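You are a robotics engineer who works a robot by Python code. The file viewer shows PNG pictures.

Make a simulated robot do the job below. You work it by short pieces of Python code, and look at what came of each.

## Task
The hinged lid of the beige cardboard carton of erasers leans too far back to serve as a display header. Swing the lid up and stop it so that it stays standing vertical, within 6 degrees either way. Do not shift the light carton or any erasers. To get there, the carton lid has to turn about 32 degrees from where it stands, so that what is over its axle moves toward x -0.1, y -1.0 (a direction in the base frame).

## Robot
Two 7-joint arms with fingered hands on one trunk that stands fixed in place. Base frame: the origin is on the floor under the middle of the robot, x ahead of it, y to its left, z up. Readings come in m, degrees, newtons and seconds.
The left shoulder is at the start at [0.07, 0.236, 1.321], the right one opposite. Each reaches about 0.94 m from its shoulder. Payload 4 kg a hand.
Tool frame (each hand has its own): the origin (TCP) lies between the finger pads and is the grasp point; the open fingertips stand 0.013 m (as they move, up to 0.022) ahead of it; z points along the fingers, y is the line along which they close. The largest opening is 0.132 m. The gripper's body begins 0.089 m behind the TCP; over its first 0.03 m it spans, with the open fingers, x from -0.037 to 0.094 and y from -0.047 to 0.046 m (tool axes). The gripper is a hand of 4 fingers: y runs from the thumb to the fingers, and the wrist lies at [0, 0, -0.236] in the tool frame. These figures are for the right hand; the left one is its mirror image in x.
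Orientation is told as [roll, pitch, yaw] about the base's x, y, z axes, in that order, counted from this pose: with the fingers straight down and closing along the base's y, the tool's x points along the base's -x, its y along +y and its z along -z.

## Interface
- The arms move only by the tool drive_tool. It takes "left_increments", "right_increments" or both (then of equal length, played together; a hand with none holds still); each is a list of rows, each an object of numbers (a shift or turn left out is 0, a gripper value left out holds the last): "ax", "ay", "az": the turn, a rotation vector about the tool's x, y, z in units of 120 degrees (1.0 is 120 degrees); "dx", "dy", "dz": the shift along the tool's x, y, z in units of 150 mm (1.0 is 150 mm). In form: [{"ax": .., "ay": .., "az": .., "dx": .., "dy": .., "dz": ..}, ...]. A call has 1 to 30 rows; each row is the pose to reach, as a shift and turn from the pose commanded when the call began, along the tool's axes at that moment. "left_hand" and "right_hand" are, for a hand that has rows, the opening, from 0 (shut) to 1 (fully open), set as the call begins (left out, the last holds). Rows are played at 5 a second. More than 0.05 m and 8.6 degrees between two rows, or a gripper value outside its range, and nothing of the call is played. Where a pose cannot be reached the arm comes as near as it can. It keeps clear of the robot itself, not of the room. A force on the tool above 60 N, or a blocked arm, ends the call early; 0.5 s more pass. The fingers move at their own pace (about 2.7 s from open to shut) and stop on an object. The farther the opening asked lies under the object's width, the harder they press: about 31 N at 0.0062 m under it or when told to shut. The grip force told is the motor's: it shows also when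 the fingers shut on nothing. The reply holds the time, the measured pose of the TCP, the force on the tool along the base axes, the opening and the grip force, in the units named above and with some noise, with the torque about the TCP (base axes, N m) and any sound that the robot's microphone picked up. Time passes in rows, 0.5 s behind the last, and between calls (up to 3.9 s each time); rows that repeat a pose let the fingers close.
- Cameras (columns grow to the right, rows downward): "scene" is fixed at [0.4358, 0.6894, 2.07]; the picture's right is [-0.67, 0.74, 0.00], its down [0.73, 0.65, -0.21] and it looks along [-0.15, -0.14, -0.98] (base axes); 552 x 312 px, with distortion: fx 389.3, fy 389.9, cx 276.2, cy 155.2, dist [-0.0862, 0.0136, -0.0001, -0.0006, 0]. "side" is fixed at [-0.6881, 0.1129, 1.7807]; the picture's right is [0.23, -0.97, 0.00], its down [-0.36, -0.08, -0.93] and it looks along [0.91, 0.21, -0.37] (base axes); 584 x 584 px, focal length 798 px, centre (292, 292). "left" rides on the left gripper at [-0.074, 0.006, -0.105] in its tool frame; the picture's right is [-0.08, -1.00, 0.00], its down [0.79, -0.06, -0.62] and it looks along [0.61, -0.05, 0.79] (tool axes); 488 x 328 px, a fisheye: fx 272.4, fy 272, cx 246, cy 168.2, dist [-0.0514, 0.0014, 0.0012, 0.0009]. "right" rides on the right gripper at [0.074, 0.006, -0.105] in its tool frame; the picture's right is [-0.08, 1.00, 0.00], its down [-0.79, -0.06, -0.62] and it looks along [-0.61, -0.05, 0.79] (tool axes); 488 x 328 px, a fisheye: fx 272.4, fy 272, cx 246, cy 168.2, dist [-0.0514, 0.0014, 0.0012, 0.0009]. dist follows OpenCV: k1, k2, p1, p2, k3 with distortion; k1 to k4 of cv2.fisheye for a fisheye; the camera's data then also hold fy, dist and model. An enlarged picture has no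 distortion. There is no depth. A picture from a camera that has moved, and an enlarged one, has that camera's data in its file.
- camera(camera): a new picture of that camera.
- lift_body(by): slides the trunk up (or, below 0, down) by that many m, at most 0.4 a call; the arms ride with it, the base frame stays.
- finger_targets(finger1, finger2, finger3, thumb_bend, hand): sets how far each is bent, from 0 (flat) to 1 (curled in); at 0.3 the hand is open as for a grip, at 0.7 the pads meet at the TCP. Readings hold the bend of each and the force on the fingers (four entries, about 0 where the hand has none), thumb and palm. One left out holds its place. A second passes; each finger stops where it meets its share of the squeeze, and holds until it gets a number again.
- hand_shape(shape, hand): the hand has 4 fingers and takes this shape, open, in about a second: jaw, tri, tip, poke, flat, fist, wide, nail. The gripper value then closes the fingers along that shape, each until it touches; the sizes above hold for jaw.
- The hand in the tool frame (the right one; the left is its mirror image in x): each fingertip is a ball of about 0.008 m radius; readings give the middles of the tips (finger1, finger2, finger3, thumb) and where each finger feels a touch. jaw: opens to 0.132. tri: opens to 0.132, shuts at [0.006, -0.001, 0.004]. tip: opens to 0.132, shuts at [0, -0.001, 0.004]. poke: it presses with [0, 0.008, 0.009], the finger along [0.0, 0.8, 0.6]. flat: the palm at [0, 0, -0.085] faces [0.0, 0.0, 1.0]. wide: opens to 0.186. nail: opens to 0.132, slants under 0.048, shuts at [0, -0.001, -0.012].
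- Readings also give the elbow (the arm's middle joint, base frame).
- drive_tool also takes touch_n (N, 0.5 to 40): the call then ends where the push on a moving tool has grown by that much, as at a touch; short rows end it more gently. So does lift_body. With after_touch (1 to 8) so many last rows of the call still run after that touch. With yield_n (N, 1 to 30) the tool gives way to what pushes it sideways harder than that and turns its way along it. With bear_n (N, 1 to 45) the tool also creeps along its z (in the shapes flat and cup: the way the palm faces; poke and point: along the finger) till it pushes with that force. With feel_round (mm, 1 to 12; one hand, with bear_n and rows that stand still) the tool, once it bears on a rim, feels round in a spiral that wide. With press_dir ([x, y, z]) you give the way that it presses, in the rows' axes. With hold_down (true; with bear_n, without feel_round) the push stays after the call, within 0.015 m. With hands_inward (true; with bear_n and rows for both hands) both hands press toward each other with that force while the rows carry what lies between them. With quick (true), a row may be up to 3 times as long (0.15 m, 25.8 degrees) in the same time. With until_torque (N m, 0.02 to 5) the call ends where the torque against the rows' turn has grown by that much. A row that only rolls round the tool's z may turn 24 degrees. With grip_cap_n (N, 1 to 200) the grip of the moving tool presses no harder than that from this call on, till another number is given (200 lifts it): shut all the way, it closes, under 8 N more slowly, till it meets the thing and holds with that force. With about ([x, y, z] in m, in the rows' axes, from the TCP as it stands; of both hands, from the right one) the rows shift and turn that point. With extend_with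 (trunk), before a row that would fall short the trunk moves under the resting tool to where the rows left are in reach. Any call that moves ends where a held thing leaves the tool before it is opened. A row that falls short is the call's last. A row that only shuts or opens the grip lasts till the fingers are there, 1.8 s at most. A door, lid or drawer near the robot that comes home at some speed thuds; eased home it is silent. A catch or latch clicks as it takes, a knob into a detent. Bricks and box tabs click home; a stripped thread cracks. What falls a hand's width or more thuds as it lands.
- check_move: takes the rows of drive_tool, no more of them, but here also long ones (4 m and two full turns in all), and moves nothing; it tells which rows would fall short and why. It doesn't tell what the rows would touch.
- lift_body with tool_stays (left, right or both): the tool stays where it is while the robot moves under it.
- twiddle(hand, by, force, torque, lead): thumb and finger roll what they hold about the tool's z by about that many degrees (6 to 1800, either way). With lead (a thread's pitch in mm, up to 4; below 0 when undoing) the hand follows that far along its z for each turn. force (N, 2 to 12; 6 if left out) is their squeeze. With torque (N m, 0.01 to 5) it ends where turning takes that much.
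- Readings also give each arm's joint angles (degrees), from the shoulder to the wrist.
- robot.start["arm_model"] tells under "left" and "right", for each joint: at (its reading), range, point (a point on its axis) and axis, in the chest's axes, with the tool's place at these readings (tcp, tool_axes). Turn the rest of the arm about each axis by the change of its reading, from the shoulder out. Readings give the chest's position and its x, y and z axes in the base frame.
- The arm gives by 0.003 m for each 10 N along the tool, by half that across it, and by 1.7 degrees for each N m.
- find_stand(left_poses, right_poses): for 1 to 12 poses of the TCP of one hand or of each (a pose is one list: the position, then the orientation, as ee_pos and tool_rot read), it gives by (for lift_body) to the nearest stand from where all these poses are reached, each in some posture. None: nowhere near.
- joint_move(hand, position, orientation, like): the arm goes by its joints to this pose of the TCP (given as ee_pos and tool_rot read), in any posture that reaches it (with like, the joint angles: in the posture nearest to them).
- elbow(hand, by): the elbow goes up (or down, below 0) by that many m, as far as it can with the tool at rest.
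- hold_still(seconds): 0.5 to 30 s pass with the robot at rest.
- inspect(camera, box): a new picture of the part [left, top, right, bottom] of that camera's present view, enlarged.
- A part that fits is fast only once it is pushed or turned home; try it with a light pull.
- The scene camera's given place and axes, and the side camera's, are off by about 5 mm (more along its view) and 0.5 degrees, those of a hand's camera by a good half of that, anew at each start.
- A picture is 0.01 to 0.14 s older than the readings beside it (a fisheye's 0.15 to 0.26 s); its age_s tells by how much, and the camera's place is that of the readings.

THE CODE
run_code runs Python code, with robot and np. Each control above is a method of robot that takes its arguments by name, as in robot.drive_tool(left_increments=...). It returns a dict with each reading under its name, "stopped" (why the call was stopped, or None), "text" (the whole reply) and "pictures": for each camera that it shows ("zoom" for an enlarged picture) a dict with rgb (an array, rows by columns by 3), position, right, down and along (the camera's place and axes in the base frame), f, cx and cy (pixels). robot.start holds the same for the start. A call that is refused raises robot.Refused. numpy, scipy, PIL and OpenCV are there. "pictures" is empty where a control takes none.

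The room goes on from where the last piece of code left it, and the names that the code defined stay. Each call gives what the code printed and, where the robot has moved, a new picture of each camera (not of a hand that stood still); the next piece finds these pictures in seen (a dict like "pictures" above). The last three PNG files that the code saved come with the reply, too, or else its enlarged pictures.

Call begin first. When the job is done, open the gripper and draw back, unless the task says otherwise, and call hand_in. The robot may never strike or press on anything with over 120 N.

Request:
begin()

```text
The code runs in /workdir/runs/start0.
t: 0.0
left_ee_pos: [0.442, 0.5078, 1.3122]
left_tool_rot: [-0.1, 0.1, 0.0]
left_ft_force: [-0.1, 0.8, 0.4]
left_wrist_torque: [-0.01, -0.01, -0.01]
left_grip_width: 0.1319
left_finger_force: 0.0
left_shape: jaw
left_bend: [0.3, 0.3, 0.3, 0.3]
left_finger forces: [0.0, 0.0, 0.1, 0.0, 0.0, 0.0]
left_fingertips: [[-0.0236, 0.0741, 0.0051], [0.0002, 0.074, 0.0053], [0.0228, 0.0743, 0.0055], [0.0005, -0.0762, 0.0036]]
left_joint angles: [147.4, -2.6, 110.1, 89.7, 74.3, 57.3, -84.8]
left_elbow: [0.2653, 0.2484, 1.6079]
right_ee_pos: [0.4094, 0.0331, 1.3997]
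right_tool_rot: [0.0, 0.0, 0.0]
right_ft_force: [-0.4, -0.2, -0.2]
right_wrist_torque: [0.0, -0.01, 0.0]
right_grip_width: 0.1318
right_finger_force: 0.1
right_shape: jaw
right_bend: [0.3, 0.3, 0.3, 0.3]
right_finger forces: [0.0, 0.0, 0.0, 0.1, 0.0, 0.1]
right_fingertips: [[0.0232, 0.0737, 0.0051], [-0.0001, 0.0738, 0.0046], [-0.022, 0.0732, 0.0055], [0.0009, -0.0745, 0.0049]]
right_joint angles: [159.4, -2.3, -115.1, 80.8, -83.8, 72.2, 70.1]
right_elbow: [0.2056, -0.1911, 1.639]
trunk travel left (down, up): [-0.8, 0.14]
chest position: [0.004, 0.0021, 1.3199]
chest axes: [[1.0, 0.0, -0.0028], [0.0, 1.0, -0.0014], [0.0028, 0.0014, 1.0]]
at 0 s; pictures: scene, right, left, side
```

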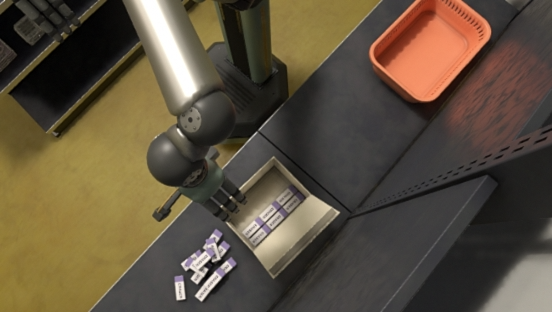

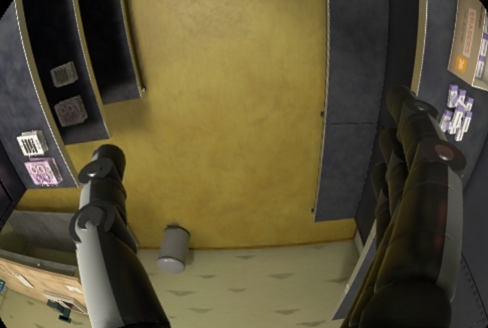

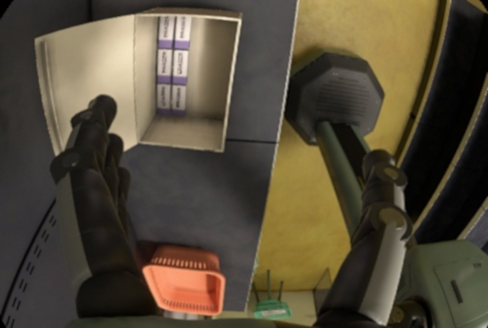

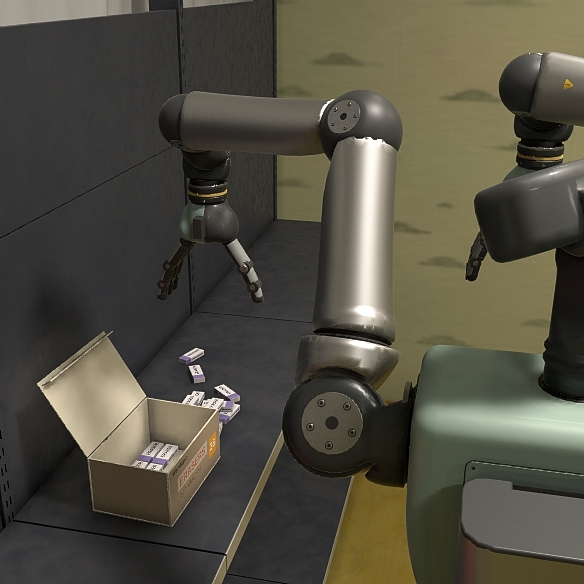

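```python
from PIL import Image
import cv2
for k,v in robot.start['pictures'].items():
    print(k, {a:b for a,b in v.items() if a!='rgb'})
print(robot.start['arm_model'])
r1=robot.inspect(camera='side', box=[20,310,260,550])
r2=robot.inspect(camera='scene', box=[200,140,360,300])
r3=robot.inspect(camera='left', box=[20,0,260,180])
for n,r in (('a',r1),('b',r2),('c',r3)):
    z=r['pictures']['zoom']; print({a:b for a,b in z.items() if a!='rgb'}, z['rgb'].shape)
    Image.fromarray(z['rgb']).save(n+'.png')
```

```text
scene {'position': array([0.4358, 0.6894, 2.07  ]), 'right': array([-0.6682,  0.744 ,  0.    ]), 'down': array([ 0.7279,  0.6538, -0.2067]), 'along': array([-0.1538, -0.1381, -0.9784]), 'f': 389.3, 'cx': 276.2, 'cy': 155.2, 'fy': 389.9, 'dist': array([-0.0862,  0.0136, -0.0001, -0.0006,  0.    ]), 'model': 'radial', 'age_s': 0.108}
right {'position': array([0.3351, 0.0371, 1.5056]), 'right': array([ 0.0783,  0.9969, -0.0012]), 'down': array([ 0.7851, -0.0609,  0.6164]), 'along': array([ 0.6145, -0.0492, -0.7875]), 'f': 272.4, 'cx': 246.0, 'cy': 168.2, 'fy': 272.0, 'dist': array([-0.0514,  0.0014,  0.0012,  0.0009]), 'model': 'fisheye', 'age_s': 0.198}
left {'position': array([0.5159, 0.512 , 1.4175]), 'right': array([ 0.0771, -0.997 ,  0.0023]), 'down': array([-0.7837, -0.0591,  0.6183]), 'along': array([-0.6163, -0.0495, -0.786 ]), 'f': 272.4, 'cx': 246.0, 'cy': 168.2, 'fy': 272.0, 'dist': array([-0.0514,  0.0014,  0.0012,  0.0009]), 'model': 'fisheye', 'age_s': 0.198}
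side {'position': array([-0.6881,  0.1129,  1.7807]), 'right': array([ 0.2258, -0.9742,  0.    ]), 'down': array([-0.3594, -0.0833, -0.9295]), 'along': array([ 0.9055,  0.2099, -0.3689]), 'f': 798.5, 'cx': 292.0, 'cy': 292.0, 'age_s': 0.079}
{'left': {'at': [147.4, -2.55, 110.07, 89.71, 74.35, 57.31, -84.78], 'range': [[-66.0, 170.0], [-23.0, 147.0], [-147.0, 147.0], [2.0, 144.0], [-84.0, 84.0], [-115.0, 115.0], [-172.0, 172.0]], 'point': [[0.0663, 0.1604, 0.0007], [0.0663, 0.2336, 0.0008], [0.1221, 0.2289, 0.0887], [0.2622, 0.2472, 0.289], [0.3672, 0.5085, 0.2754], [0.4331, 0.5025, 0.2333], [0.4333, 0.5026, 0.1783]], 'axis': [[0.0, -1.0, -0.0014], [-0.844, -0.0008, 0.5364], [-0.5358, 0.0458, -0.8431], [-0.7846, 0.342, 0.5172], [-0.5343, 0.0504, -0.8438], [0.0913, 0.9958, 0.0017], [-0.0042, -0.0013, 1.0]], 'slides': [False, False, False, False, False, False, False], 'tcp': [0.4341, 0.5028, -0.0031], 'tool_axes': [[-1.0, 0.0003, -0.0042], [0.0003, 1.0, 0.0013], [0.0042, 0.0013, -1.0]]}, 'right': {'at': [159.41, -2.26, -115.12, 80.81, -83.78, 72.19, 70.07], 'range': [[-66.0, 170.0], [-23.0, 147.0], [-147.0, 147.0], [2.0, 144.0], [-84.0, 84.0], [-115.0, 115.0], [-172.0, 172.0]], 'point': [[0.0663, -0.1641, 0.0002], [0.0663, -0.2374, 0.0001], [0.1027, -0.2334, 0.0977], [0.1996, -0.1957, 0.3197], [0.3306, 0.0529, 0.3417], [0.401, 0.0275, 0.3179], [0.4013, 0.0276, 0.2629]], 'axis': [[0.0, -1.0, -0.0014], [0.9371, 0.0005, -0.3491], [0.3488, 0.0382, 0.9364], [-0.8543, 0.4238, 0.301], [0.2828, -0.1069, 0.9532], [0.3409, 0.9401, 0.0042], [0.005, 0.0027, -1.0]], 'slides': [False, False, False, False, False, False, False], 'tcp': [0.4022, 0.0281, 0.0816], 'tool_axes': [[-1.0, 0.0001, -0.005], [0.0001, 1.0, 0.0027], [0.005, 0.0027, -1.0]]}}
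{'position': array([-0.6881,  0.1129,  1.7807]), 'right': array([ 0.2258, -0.9742,  0.    ]), 'down': array([-0.3594, -0.0833, -0.9295]), 'along': array([ 0.9055,  0.2099, -0.3689]), 'f': 1943.1, 'cx': 661.9, 'cy': -43.8, 'age_s': 0.079} (584, 584, 3)
{'position': array([0.4358, 0.6894, 2.07  ]), 'right': array([-0.6682,  0.744 ,  0.    ]), 'down': array([ 0.7279,  0.6538, -0.2067]), 'along': array([-0.1538, -0.1381, -0.9784]), 'f': 754.7, 'cx': 268.2, 'cy': 29.5, 'age_s': 0.108} (315, 552, 3)
{'position': array([0.5159, 0.512 , 1.4175]), 'right': array([ 0.0771, -0.997 ,  0.0023]), 'down': array([-0.7837, -0.0591,  0.6183]), 'along': array([-0.6163, -0.0495, -0.786 ]), 'f': 301.3, 'cx': 469.5, 'cy': 409.6, 'age_s': 0.198} (488, 488, 3)
at 0 s; pictures: a.png, b.png, c.png
```

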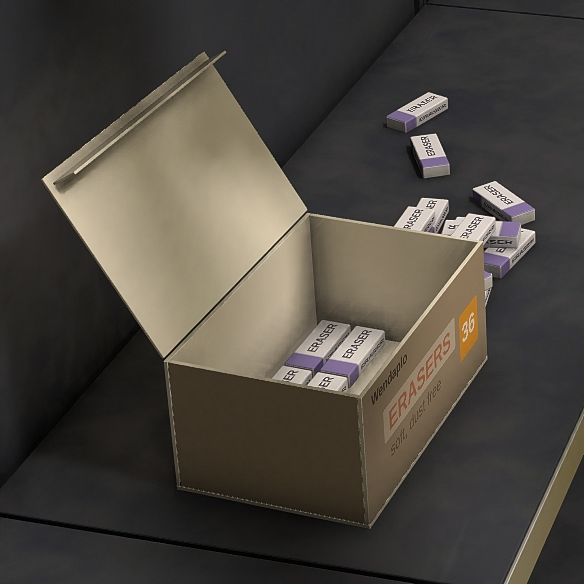

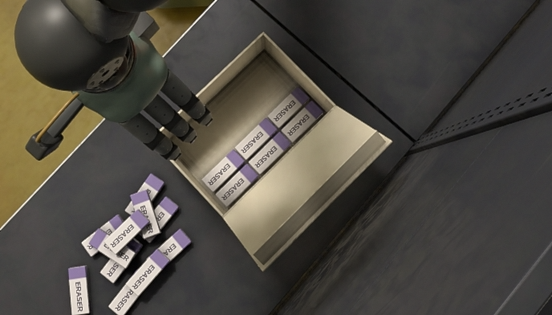

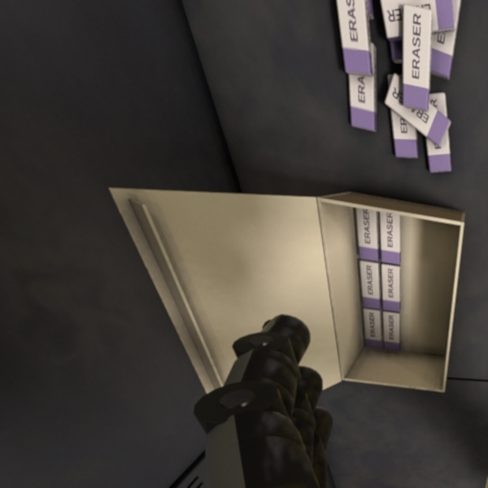

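```python
A=r1['pictures']['zoom'];B=r2['pictures']['zoom'];C=r3['pictures']['zoom']
def ray(c,u,v):
    x=(u-c['cx'])/c['f']; y=(v-c['cy'])/c.get('fy',c['f'])
    if c.get('model')=='fisheye':
        K=np.array([[c['f'],0,c['cx']],[0,c['fy'],c['cy']],[0,0,1]])
        x,y=cv2.fisheye.undistortPoints(np.array([[[u,v]]],float),K,np.array(c['dist'],float))[0,0]
    elif c.get('model')=='radial':
        K=np.array([[c['f'],0,c['cx']],[0,c['fy'],c['cy']],[0,0,1]])
        x,y=cv2.undistortPoints(np.array([[[u,v]]],float),K,np.array(c['dist'],float))[0,0]
    d=np.array(c['along'])+x*np.array(c['right'])+y*np.array(c['down'])
    return np.array(c['position']),d/np.linalg.norm(d)
def tri(obs):
    M=np.zeros((3,3));b=np.zeros(3);rs=[]
    for c,u,v in obs:
        p,d=ray(c,u,v);P=np.eye(3)-np.outer(d,d);M+=P;b+=P@p;rs.append((p,P))
    X=np.linalg.solve(M,b)
    return X,[round(float(np.linalg.norm(P@(X-p)))*1000,1) for p,P in rs]
def proj(c,X):
    d=np.array(X)-c['position'];x=d@c['right'];y=d@c['down'];z=d@c['along']
    if c.get('model') in('fisheye','radial'):
        K=np.array([[c['f'],0,c['cx']],[0,c['fy'],c['cy']],[0,0,1]])
        if c['model']=='fisheye':
            return cv2.fisheye.projectPoints(np.array([[[x,y,z]]]),np.zeros(3),np.zeros(3),K,np.array(c['dist'],float))[0][0,0]
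        return cv2.projectPoints(np.array([[x,y,z]]),np.zeros(3),np.zeros(3),K,np.array(c['dist'],float))[0][0,0]
    return np.array([c['cx']+c['f']*x/z,c['cy']+c['f']*y/z])
np.set_printoptions(precision=4,suppress=True)
P={}
for n,o in dict(
 hn=[(A,165,360),(B,335,105),(C,342,379)],
 hf=[(A,308,213),(C,318,197)],
 tn=[(A,42,179),(B,391,141)],
 tf=[(A,205,52),(B,263,271),(C,109,187)],
 fn=[(A,361,397),(B,264,33),(C,445,391)],
 ff=[(A,483,242),(C,464,212)]).items():
    P[n],e=tri(o);print(n,P[n],e)
for a,b in (('hn','tn'),('hf','tf'),('hn','hf'),('tn','tf'),('fn','ff'),('hn','fn'),('hf','ff')):
    d=P[b]-P[a];print(a,b,d,np.linalg.norm(d),np.degrees(np.arctan2(np.hypot(d[0],d[1]),d[2])),np.degrees(np.arctan2(d[1],d[0])))
for n,c in (('a',A),('b',B),('c',C)):
    im=Image.fromarray(c['rgb']);im.resize((im.width*2,im.height*2),Image.BICUBIC).save(n+'.png')
```

```text
hn [0.2898 0.6737 1.0694] [1.8, 10.5, 9.7]
hf [0.4868 0.6526 1.073 ] [1.6, 1.6]
tn [0.3018 0.7559 1.1861] [3.7, 3.7]
tf [0.5005 0.7376 1.1871] [5.1, 9.7, 9.9]
fn [0.2808 0.5355 1.0693] [2.8, 12.5, 10.7]
ff [0.4849 0.516  1.068 ] [1.9, 1.9]
hn tn [0.0121 0.0822 0.1167] 0.1431950172808696 35.44728380533294 81.63846567810457
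hf tf [0.0137 0.0849 0.1141] 0.14293575335924 37.00951171471972 80.84713614915329
hn hf [ 0.1971 -0.0211  0.0036] 0.19821489120585412 88.95773739847816 -6.111517308818667
tn tf [ 0.1987 -0.0183  0.0011] 0.19951125321367957 89.68666886336581 -5.26825478027586
fn ff [ 0.2041 -0.0195 -0.0013] 0.2049848576817978 90.3579309053557 -5.449063815846551
hn fn [-0.0089 -0.1382 -0.0001] 0.13851139964444442 90.03327969263444 -93.70021907102753
hf ff [-0.0019 -0.1366 -0.005 ] 0.13669256442356742 92.08221110487179 -90.81380519774493
at 0 s; pictures: a.png, b.png, c.png
```

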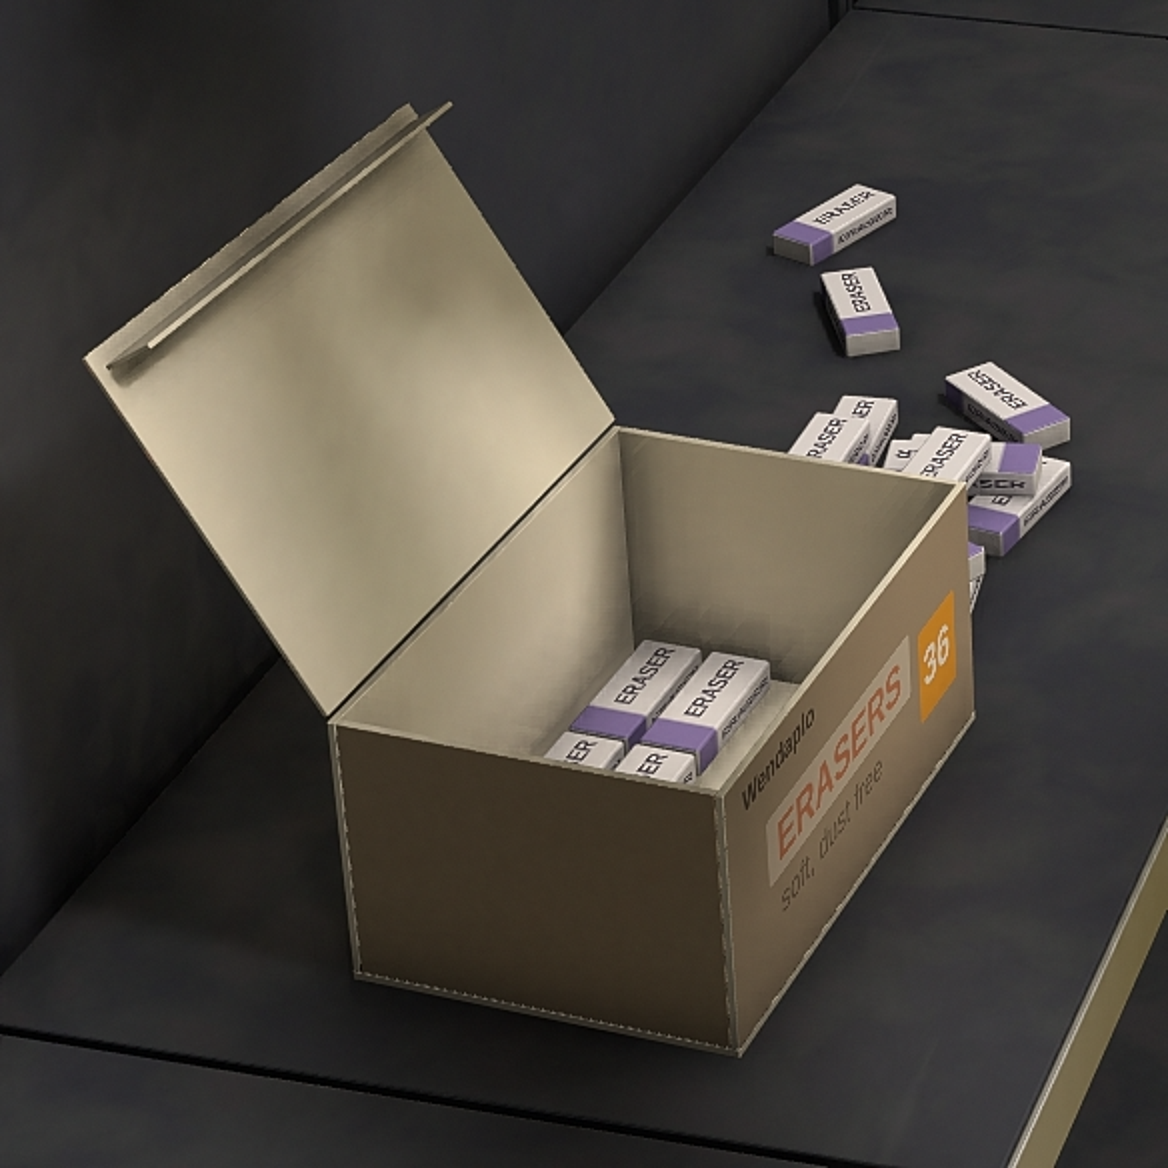

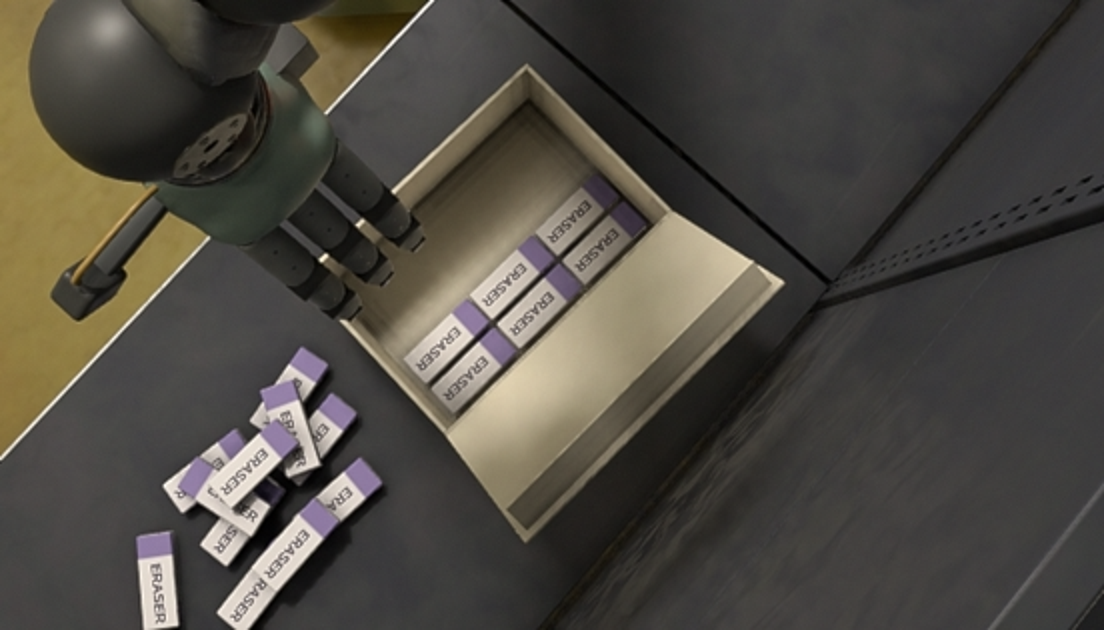

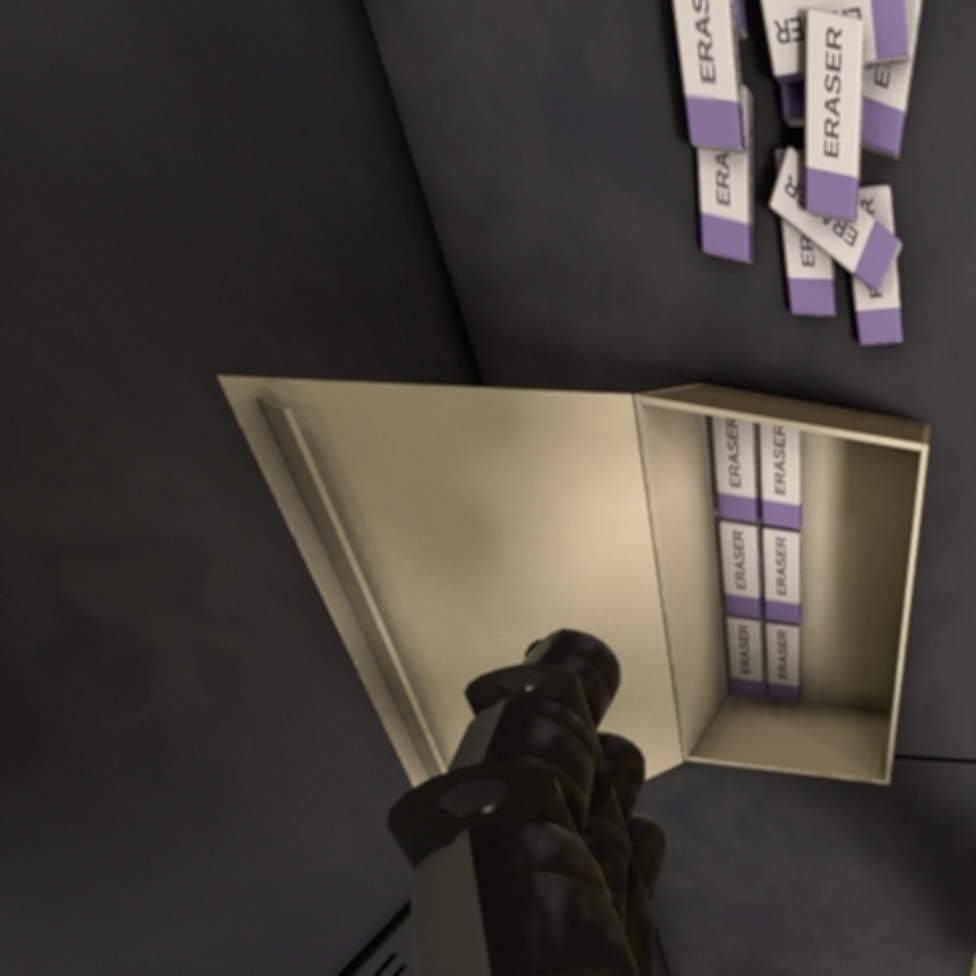

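```python
from scipy.optimize import least_squares
from scipy.spatial.transform import Rotation as Rot
def model(p,th):
    x,y,z,yaw,W,D,H,L=p[:8]
    a=np.array([np.cos(yaw),np.sin(yaw),0]);b=np.array([-np.sin(yaw),np.cos(yaw),0]);k=np.array([0,0,1.]);h=np.array([x,y,z])
    l=L*(np.sin(th)*b+np.cos(th)*k)
    m={}
    for s,n in((-1,'n'),(1,'f')):
        e=h+s*W/2*a
        m['h'+n]=e;m['t'+n]=e+l;m['f'+n]=e-D*b;m['bb'+n]=e-H*k;m['bf'+n]=e-D*b-H*k
    return m
def adj(c,q):
    c=dict(c);M=np.array([c['right'],c['down'],c['along']]).T
    c['position']=np.array(c['position'])+M@q[:3]
    M=M@Rot.from_rotvec(q[3:]).as_matrix()
    c['right'],c['down'],c['along']=M.T
    return c
h2=lambda d:{k:(np.array(v)+.5)/2-.5 for k,v in d.items()}
OBS=[('side',A,0,h2(dict(hn=(330,719),hf=(616,426),tn=(84,358),tf=(409,104),fn=(722,795),ff=(967,484),bbn=(356,978),bfn=(740,1056),bff=(975,716)))),
('scene',B,0,h2(dict(fn=(527,65),hn=(670,210),hf=(447,432),tn=(784,283),tf=(526,542)))),
('left',C,0,h2(dict(tf=(218,375),hf=(636,394),ff=(929,441),fn=(889,783),hn=(684,760),bbf=(698,384))))]
ci={'side':0,'scene':1,'left':2}
def fit(OBS,verbose=True):
    n=max(o[2] for o in OBS)+1
    def res(v):
        r=[]
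        for name,c,s,o in OBS:
            m=model(v,v[26+s]);cc=adj(c,v[8+6*ci[name]:14+6*ci[name]])
            for k,uv in o.items(): r+=list((proj(cc,m[k])-uv)/1.0)
        for i,sc in enumerate((1,1,.6)):
            q=v[8+6*i:14+6*i];r+=list(q[:3]/(np.array([.004,.004,.008])*sc))+list(q[3:]/(np.radians(.45)*sc))
        return np.array(r)
    v0=np.r_[.39,.66,1.07,-.1,.2,.14,.1,.14,np.zeros(18),np.full(n,.4)]
    s=least_squares(res,v0,x_scale=.01)
    cov=np.linalg.inv(s.jac.T@s.jac);sd=np.sqrt(np.diag(cov))
    if verbose:
        print('box',s.x[:8],'yaw',np.degrees(s.x[3]),'sd',sd[:8]);print('angles',np.degrees(s.x[26:]),np.degrees(sd[26:]));print(s.x[8:26].reshape(3,6));print(np.round(s.fun,1))
    return s.x
V=fit(OBS)
def cam(name,c): return adj(c,V[8+6*ci[name]:14+6*ci[name]])
def onz(c,u,v,z):
    p,d=ray(c,u,v);return p+d*(z-p[2])/d[2]
zs=V[2]-V[6]
print(model(V,V[26]))
for nm,c,pts in(('side',A,[(424,5),(0,487),(284,166)]),('scene',B,[(415,141),(280,305)]),('left',C,[(241,192),(182,0)])):
    for u,v in pts: print(nm,onz(cam(nm,c),u,v,zs))
```

```text
box [ 0.3888  0.6617  1.072  -0.0678  0.2051  0.1394  0.0997  0.1424] yaw -3.8851571920320587 sd [0.0029 0.0028 0.004  0.0037 0.0013 0.001  0.0009 0.001 ]
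angles [32.2909] [0.3712]
[[-0.0002  0.0009 -0.0003  0.0018  0.0002 -0.0046]
 [-0.0011 -0.0051  0.0026  0.0114 -0.0043 -0.0029]
 [-0.0014 -0.001  -0.0039  0.0014 -0.0012  0.0025]]
[-0.1  1.   0.7 -0.3 -0.   0.  -0.6  0.1  0.4  0.2 -0.  -0.9  0.3 -1.
 -0.5 -0.1 -0.1  0.9 -0.5 -0.6  1.   0.9 -0.4  0.8 -0.4 -0.6  0.2 -0.8
 -0.1 -0.3 -0.7 -0.1 -0.7  0.9  0.3 -0.1  0.5 -0.4  1.  -0.2 -0.1  0.2
 -0.   0.2  0.  -0.6 -0.3 -1.3  0.3  1.5 -0.5 -0.4 -0.6 -0.4 -0.8  0.3
 -0.2  0.5]
{'hn': array([0.2865, 0.6686, 1.072 ]), 'tn': array([0.2916, 0.7445, 1.1923]), 'fn': array([0.277 , 0.5296, 1.072 ]), 'bbn': array([0.2865, 0.6686, 0.9723]), 'bfn': array([0.277 , 0.5296, 0.9723]), 'hf': array([0.4911, 0.6547, 1.072 ]), 'tf': array([0.4962, 0.7306, 1.1923]), 'ff': array([0.4816, 0.5157, 1.072 ]), 'bbf': array([0.4911, 0.6547, 0.9723]), 'bff': array([0.4816, 0.5157, 0.9723])}
side [1.1066 0.7881 0.9723]
side [0.2597 0.7844 0.9723]
side [0.7309 0.7851 0.9723]
scene [0.2338 0.785  0.9723]
scene [0.5307 0.7905 0.9723]
left [0.4809 0.7851 0.9723]
left [0.6236 0.7831 0.9723]
at 0 s; pictures: none, as the robot has not moved
```

```python
def zoom(camera,box,name=None,s=1):
    z=robot.inspect(camera=camera,box=box)['pictures']['zoom']
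    if name:
        im=Image.fromarray(z['rgb']);im.resize((int(im.width*s),int(im.height*s)),Image.BICUBIC).save(name+'.png')
    return z
Z=zoom('side',[130,160,290,320],'a',1.5)
c=cam('side',Z)
tcp=np.array([0.442,0.5078,1.3122])
for t in robot.start['left_fingertips']:
    print(proj(c,tcp+np.array([-t[0],t[1],-t[2]]))*1.5)
```

```text
[235.8112 679.8042]
[207.0884 708.3739]
[177.6476 736.3078]
[695.3011 748.3301]
at 0 s; pictures: a.png
```

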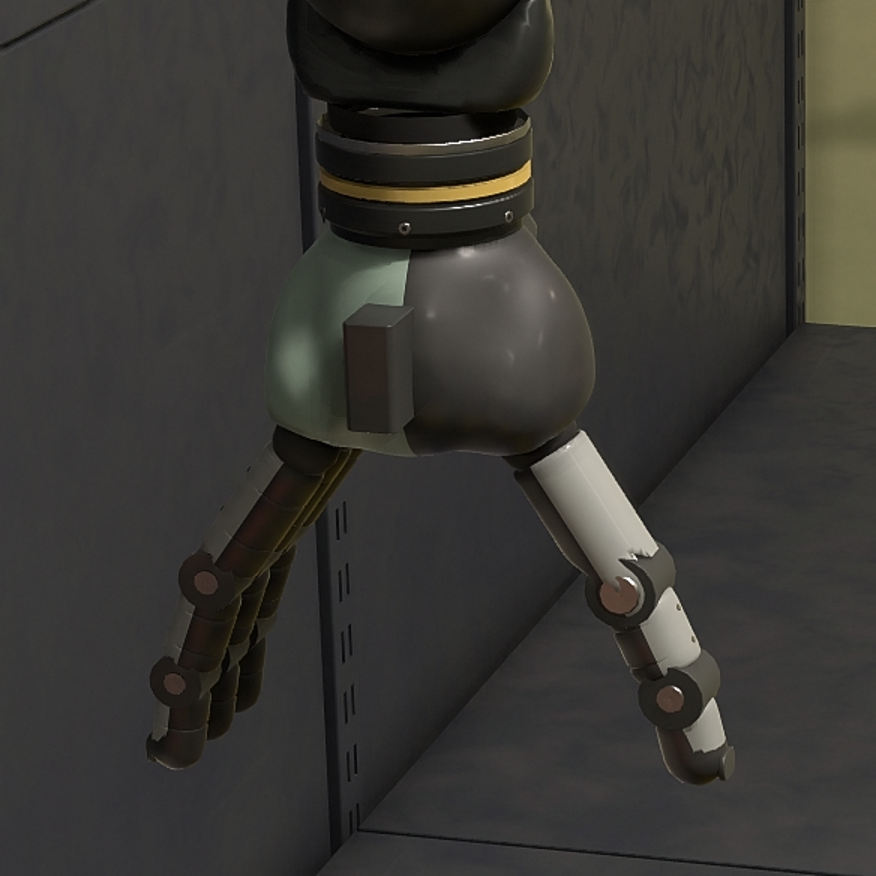

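```python
R0=np.diag([-1.,1,-1])
def RR(rpy): return Rot.from_euler('xyz',rpy,degrees=True).as_matrix()@R0
last=robot.start
def rows_to(way):
    p0=np.array(last['left_ee_pos']);Rc=RR(last['left_tool_rot']);rows=[]
    for p,rpy in way:
        d=Rc.T@(np.array(p)-p0)/.15;w=np.degrees(Rot.from_matrix(Rc.T@RR(rpy)).as_rotvec())/120
        rows.append(dict(dx=float(d[0]),dy=float(d[1]),dz=float(d[2]),ax=float(w[0]),ay=float(w[1]),az=float(w[2])))
    return rows
def line(p,rpy,step=.015):
    p0=np.array(last['left_ee_pos']);r0=np.array(last['left_tool_rot']);p=np.array(p);rpy=np.array(rpy)
    n=int(min(29,max(2,np.ceil(np.linalg.norm(p-p0)/step),np.ceil(np.abs(rpy-r0).max()/4))))
    return [(p0+(p-p0)*i/n,r0+(rpy-r0)*i/n) for i in range(1,n+1)]+[(p,rpy)]
def show(r):
    for k in('stopped','left_ee_pos','left_tool_rot','left_ft_force','left_finger forces','left_joint angles','left_elbow'): print(k,r.get(k))
def go(way,**kw):
    global last
    last=robot.drive_tool(left_increments=rows_to(way),**kw);show(last);return last
yaw=V[3];a_=np.array([np.cos(yaw),np.sin(yaw),0]);b_=np.array([-np.sin(yaw),np.cos(yaw),0]);k_=np.array([0,0,1.]);H0=V[:3].copy();L=V[7]
rpy=[0,0,np.degrees(yaw)]
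def tcp_for(b,z): return H0+(b-.074)*b_+(z+.005)*k_   # middle of finger2 tip at (b,z) from the hinge
p=tcp_for(.090,.19);print(p)
w=line(p,rpy)
print(robot.check_move(left_increments=rows_to([(p,rpy),(tcp_for(.098,.10),rpy),(tcp_for(.005,.13),rpy)]))['text'])
r=go(w);print(r['text'])
```

```text
[0.3899 0.6776 1.267 ]
every row is in reach
left fingertips at the last pose, as now bent (base frame): [[0.41, 0.663, 1.204], [0.387, 0.664, 1.204], [0.364, 0.666, 1.204], [0.377, 0.515, 1.205]]
stopped None
left_ee_pos [0.3874, 0.6755, 1.2692]
left_tool_rot [0.1, -0.2, -3.9]
left_ft_force [-1.1, 0.2, -0.2]
left_finger forces [0.1, 0.0, 0.0, 0.0, 0.0, 0.0]
left_joint angles [144.6, 20.9, 103.6, 72.7, 70.4, 58.0, -101.8]
left_elbow [0.2563, 0.3889, 1.5726]
t: 4.1
left_ee_pos: [0.3874, 0.6755, 1.2692]
left_tool_rot: [0.1, -0.2, -3.9]
left_ft_force: [-1.1, 0.2, -0.2]
left_wrist_torque: [-0.02, -0.01, 0.02]
left_grip_width: 0.1319
left_finger_force: 0.0
left_shape: jaw
left_bend: [0.3, 0.3, 0.3, 0.3]
left_finger forces: [0.1, 0.0, 0.0, 0.0, 0.0, 0.0]
left_fingertips: [[-0.0236, 0.0741, 0.0051], [0.0002, 0.074, 0.0053], [0.0228, 0.0743, 0.0055], [0.0005, -0.0762, 0.0036]]
left_joint angles: [144.6, 20.9, 103.6, 72.7, 70.4, 58.0, -101.8]
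left_elbow: [0.2563, 0.3889, 1.5726]
right_ee_pos: [0.4096, 0.0326, 1.3998]
right_tool_rot: [-0.1, 0.1, 0.0]
right_ft_force: [-0.6, -0.5, -0.2]
right_wrist_torque: [-0.01, 0.02, -0.01]
right_grip_width: 0.1318
right_finger_force: 0.0
right_shape: jaw
right_bend: [0.3, 0.3, 0.3, 0.3]
right_finger forces: [0.0, 0.1, 0.0, 0.1, 0.1, 0.1]
right_fingertips: [[0.0232, 0.0737, 0.0051], [-0.0001, 0.0738, 0.0046], [-0.022, 0.0732, 0.0055], [0.0009, -0.0745, 0.0049]]
right_joint angles: [159.5, -2.2, -115.4, 80.8, -83.8, 72.3, 69.8]
right_elbow: [0.2037, -0.1921, 1.6396]
left joints allow a turn about the tool's z of: [80.0, -350.0]
trunk travel left (down, up): [-0.8, 0.14]
chest position: [0.0038, 0.0026, 1.3198]
chest axes: [[1.0, 0.0, -0.0027], [0.0, 1.0, -0.0018], [0.0027, 0.0018, 1.0]]
at 4 s; pictures: scene, left, side
```

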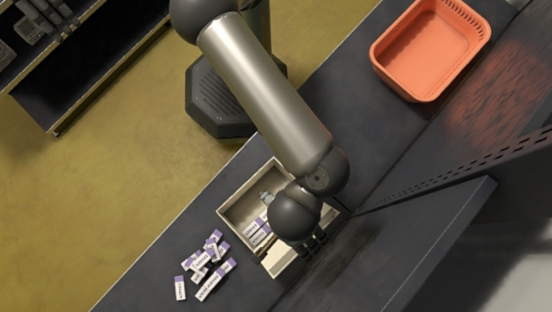

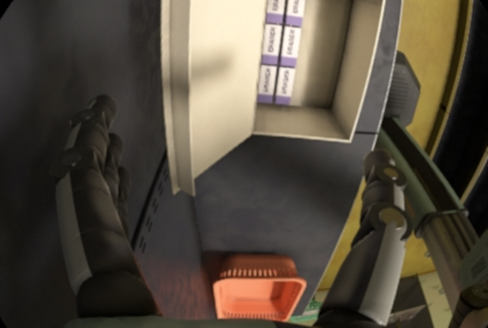

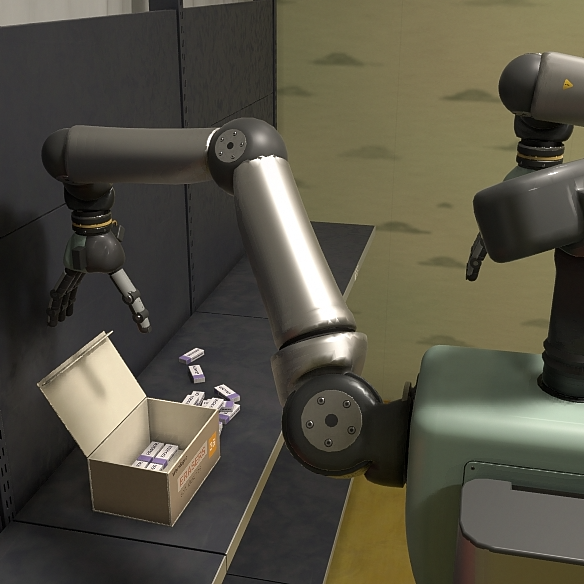

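```python
def overlay(name,c,th,fn,s=2,Vv=None):
    Vv=V if Vv is None else Vv
    m=model(Vv,th);cc=cam(name,c)
    im=cv2.resize(np.ascontiguousarray(c['rgb']),None,fx=s,fy=s,interpolation=cv2.INTER_CUBIC)
    for k,X in m.items():
        u=(proj(cc,X)+.5)*s-.5
        if np.abs(u).max()<5000: cv2.circle(im,(int(round(u[0])),int(round(u[1]))),4,(255,0,0),1)
    Image.fromarray(im).save(fn+'.png')
r=robot.hold_still(seconds=1);last=r;show(r)
C2=robot.camera(camera='left')['pictures']['left']
overlay('left',C2,V[26],'a',2.5)
Z=zoom('side',[10,240,250,480]);overlay('side',Z,V[26],'b',1.5)
```

```text
stopped None
left_ee_pos [0.3874, 0.676, 1.2689]
left_tool_rot [0.0, -0.2, -3.9]
left_ft_force [-0.8, -0.1, 0.4]
left_finger forces [0.0, 0.1, 0.1, 0.0, 0.0, 0.0]
left_joint angles [144.6, 21.0, 103.7, 72.7, 70.4, 58.0, -101.8]
left_elbow [0.2563, 0.3889, 1.5726]
at 5 s; pictures: scene, side, a.png, b.png
```

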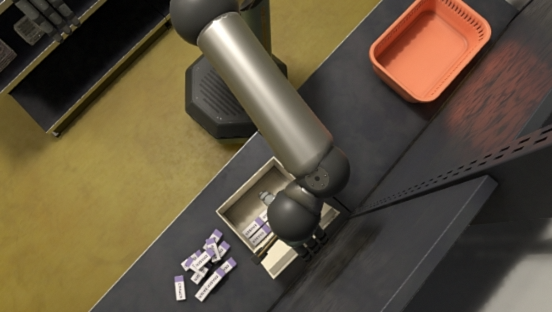

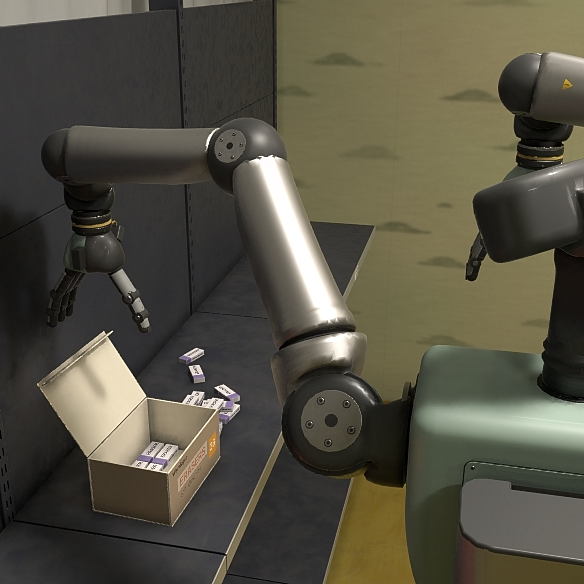

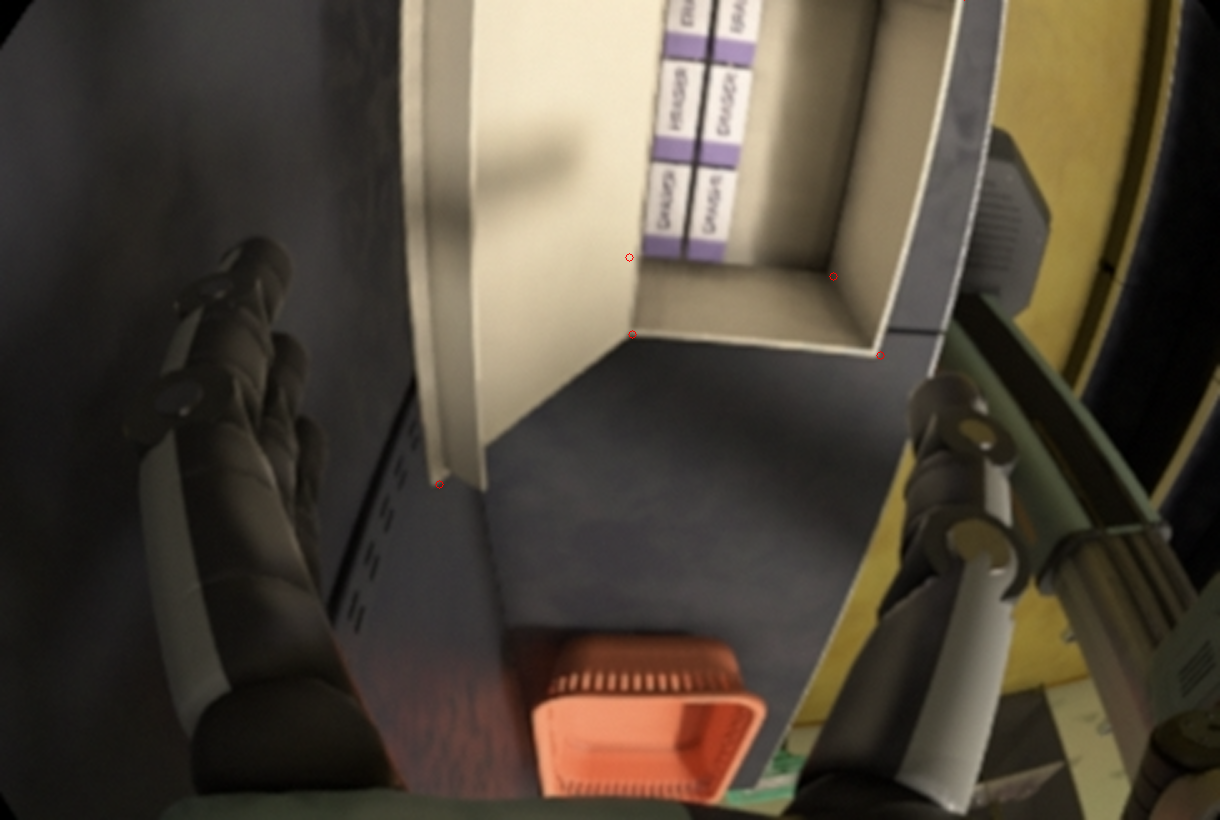

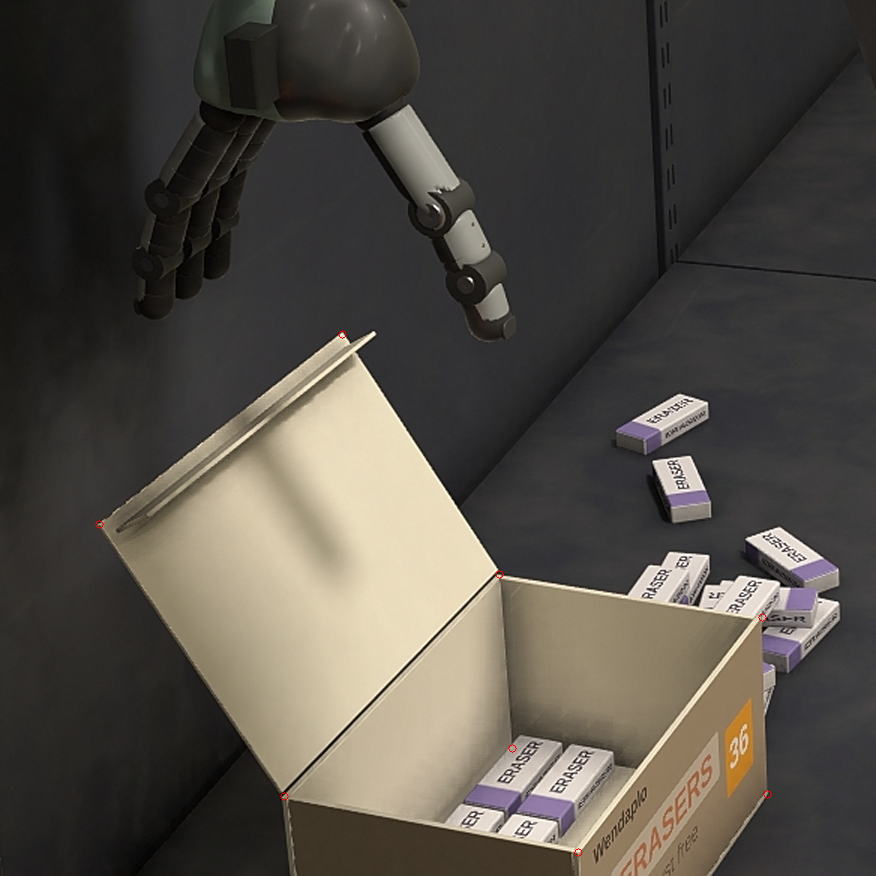

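```python
def tip():
    p=np.array(last['left_ee_pos'])+RR(last['left_tool_rot'])@np.array([0,.074,.005])
    d=p-H0;print('tip a,b,z',d@a_,d@b_,d[2],'abs',p);return d@b_,d[2]
go(line(tcp_for(.096,.15),rpy,.01));tip()
go(line(tcp_for(.096,.105),rpy,.005),touch_n=3);tip()
Z=zoom('side',[10,300,250,540],'b',1.5)
```

```text
stopped None
left_ee_pos [0.3897, 0.6831, 1.2262]
left_tool_rot [0.2, 0.2, -3.9]
left_ft_force [1.5, 0.3, -0.2]
left_finger forces [0.1, 0.0, 0.0, 0.0, 0.0, 0.1]
left_joint angles [139.4, 21.4, 103.7, 75.3, 67.4, 52.4, -105.9]
left_elbow [0.2777, 0.3879, 1.5506]
tip a,b,z -0.0005236769681043093 0.09545117386502332 0.149465109462545 abs [0.3947 0.7569 1.2215]
stopped None
left_ee_pos [0.3922, 0.6842, 1.1805]
left_tool_rot [-0.4, 0.0, -3.9]
left_ft_force [0.0, -1.0, -0.3]
left_finger forces [0.0, 0.1, 0.0, 0.0, 0.1, 0.0]
left_joint angles [134.2, 22.0, 104.1, 78.0, 66.1, 46.0, -108.7]
left_elbow [0.2969, 0.3955, 1.5312]
tip a,b,z 0.001912582750898797 0.09666432165869726 0.10299025049270805 abs [0.3972 0.758  1.175 ]
at 9 s; pictures: scene, left, side, b.png
```

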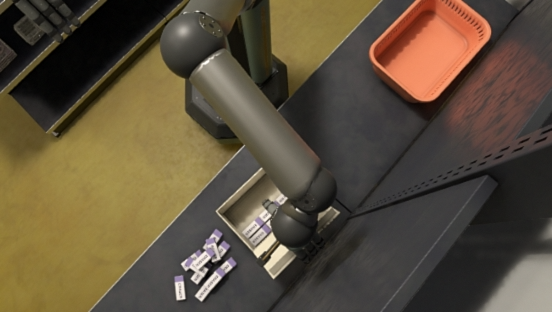

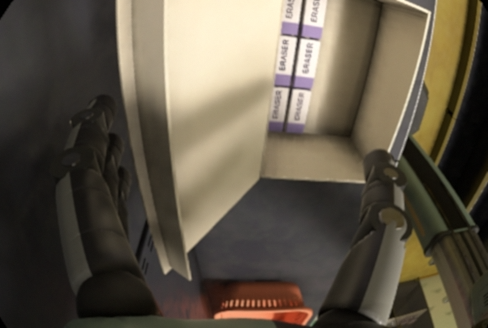

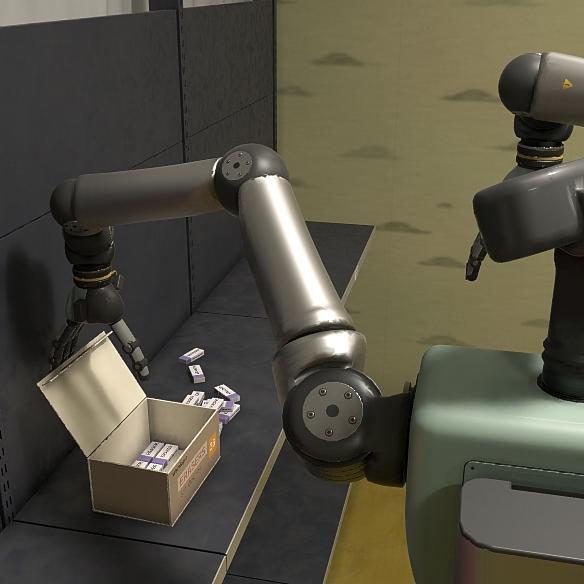

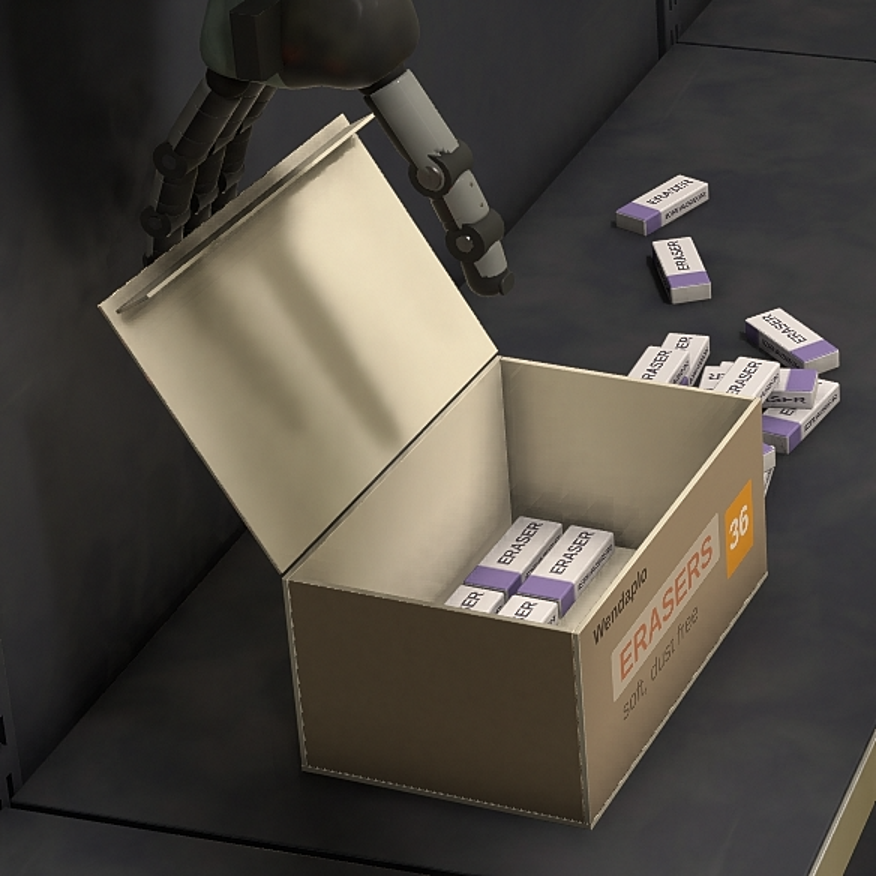

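```python
from scipy.ndimage import map_coordinates
def arc(th):
    t=np.radians(th);dep=.008+.009*th/32
    return tcp_for(L*np.sin(t)+.010,L*np.cos(t)-dep)
def measure(fn='b'):
    Z=zoom('side',[20,310,260,550]);cc=cam('side',Z);g=Z['rgb'].astype(float).mean(2)
    sc=[];ths=np.arange(-15,40,.1)
    for th in ths:
        m=model(V,np.radians(th));u0=proj(cc,m['hn']);u1=proj(cc,m['tn']);d=(u1-u0)/np.linalg.norm(u1-u0);n=np.array([-d[1],d[0]])
        pts=u0+np.linspace(.45,.92,50)[:,None]*(u1-u0)
        f=lambda q:map_coordinates(g,[q[:,1],q[:,0]],order=1)
        sc.append(np.mean(f(pts+1.5*n)-f(pts-1.5*n)))
    th=ths[np.argmax(sc)]
    sh=[]
    g0=A['rgb'].astype(np.float32).mean(2);g1=g.astype(np.float32)
    for (x0,y0,x1,y1) in((345,375,400,425),(440,290,495,375),(345,490,400,540),(165,460,215,500)):
        s=cv2.matchTemplate(g1[y0-15:y1+15,x0-15:x1+15],g0[y0:y1,x0:x1],cv2.TM_CCOEFF_NORMED);j,i=np.unravel_index(s.argmax(),s.shape);sh.append((int(i-15),int(j-15),round(float(s.max()),2)))
    print('lid angle',round(th,1),'score',round(max(sc),1),'carton shift px',sh)
    overlay('side',Z,np.radians(th),fn,1.5)
    return Z,th
measure()
w=line(arc(32),rpy,.003)[:-1]+[(arc(t),rpy) for t in np.arange(31.4,24.9,-.6)]
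go(w+[w[-1]],touch_n=4);tip()
_=measure()
```

```text
lid angle 32.6 score 131.1 carton shift px [(0, 0, 0.91), (0, 0, 1.0), (0, 0, 0.97), (0, 0, 0.98)]
stopped None
left_ee_pos [0.3875, 0.659, 1.1928]
left_tool_rot [0.4, 0.0, -3.8]
left_ft_force [0.4, 0.8, 0.7]
left_finger forces [0.0, 0.0, 0.1, 0.0, 0.0, 0.0]
left_joint angles [135.1, 16.3, 102.4, 85.0, 65.6, 44.6, -110.5]
left_elbow [0.3031, 0.3655, 1.5476]
tip a,b,z -0.001198337852376148 0.07127351086030174 0.11632347701680623 abs [0.3924 0.7329 1.1883]
lid angle 25.1 score 139.2 carton shift px [(0, 0, 0.96), (0, 0, 1.0), (0, 0, 0.95), (0, 0, 0.98)]
at 12 s; pictures: scene, left, side, b.png
```

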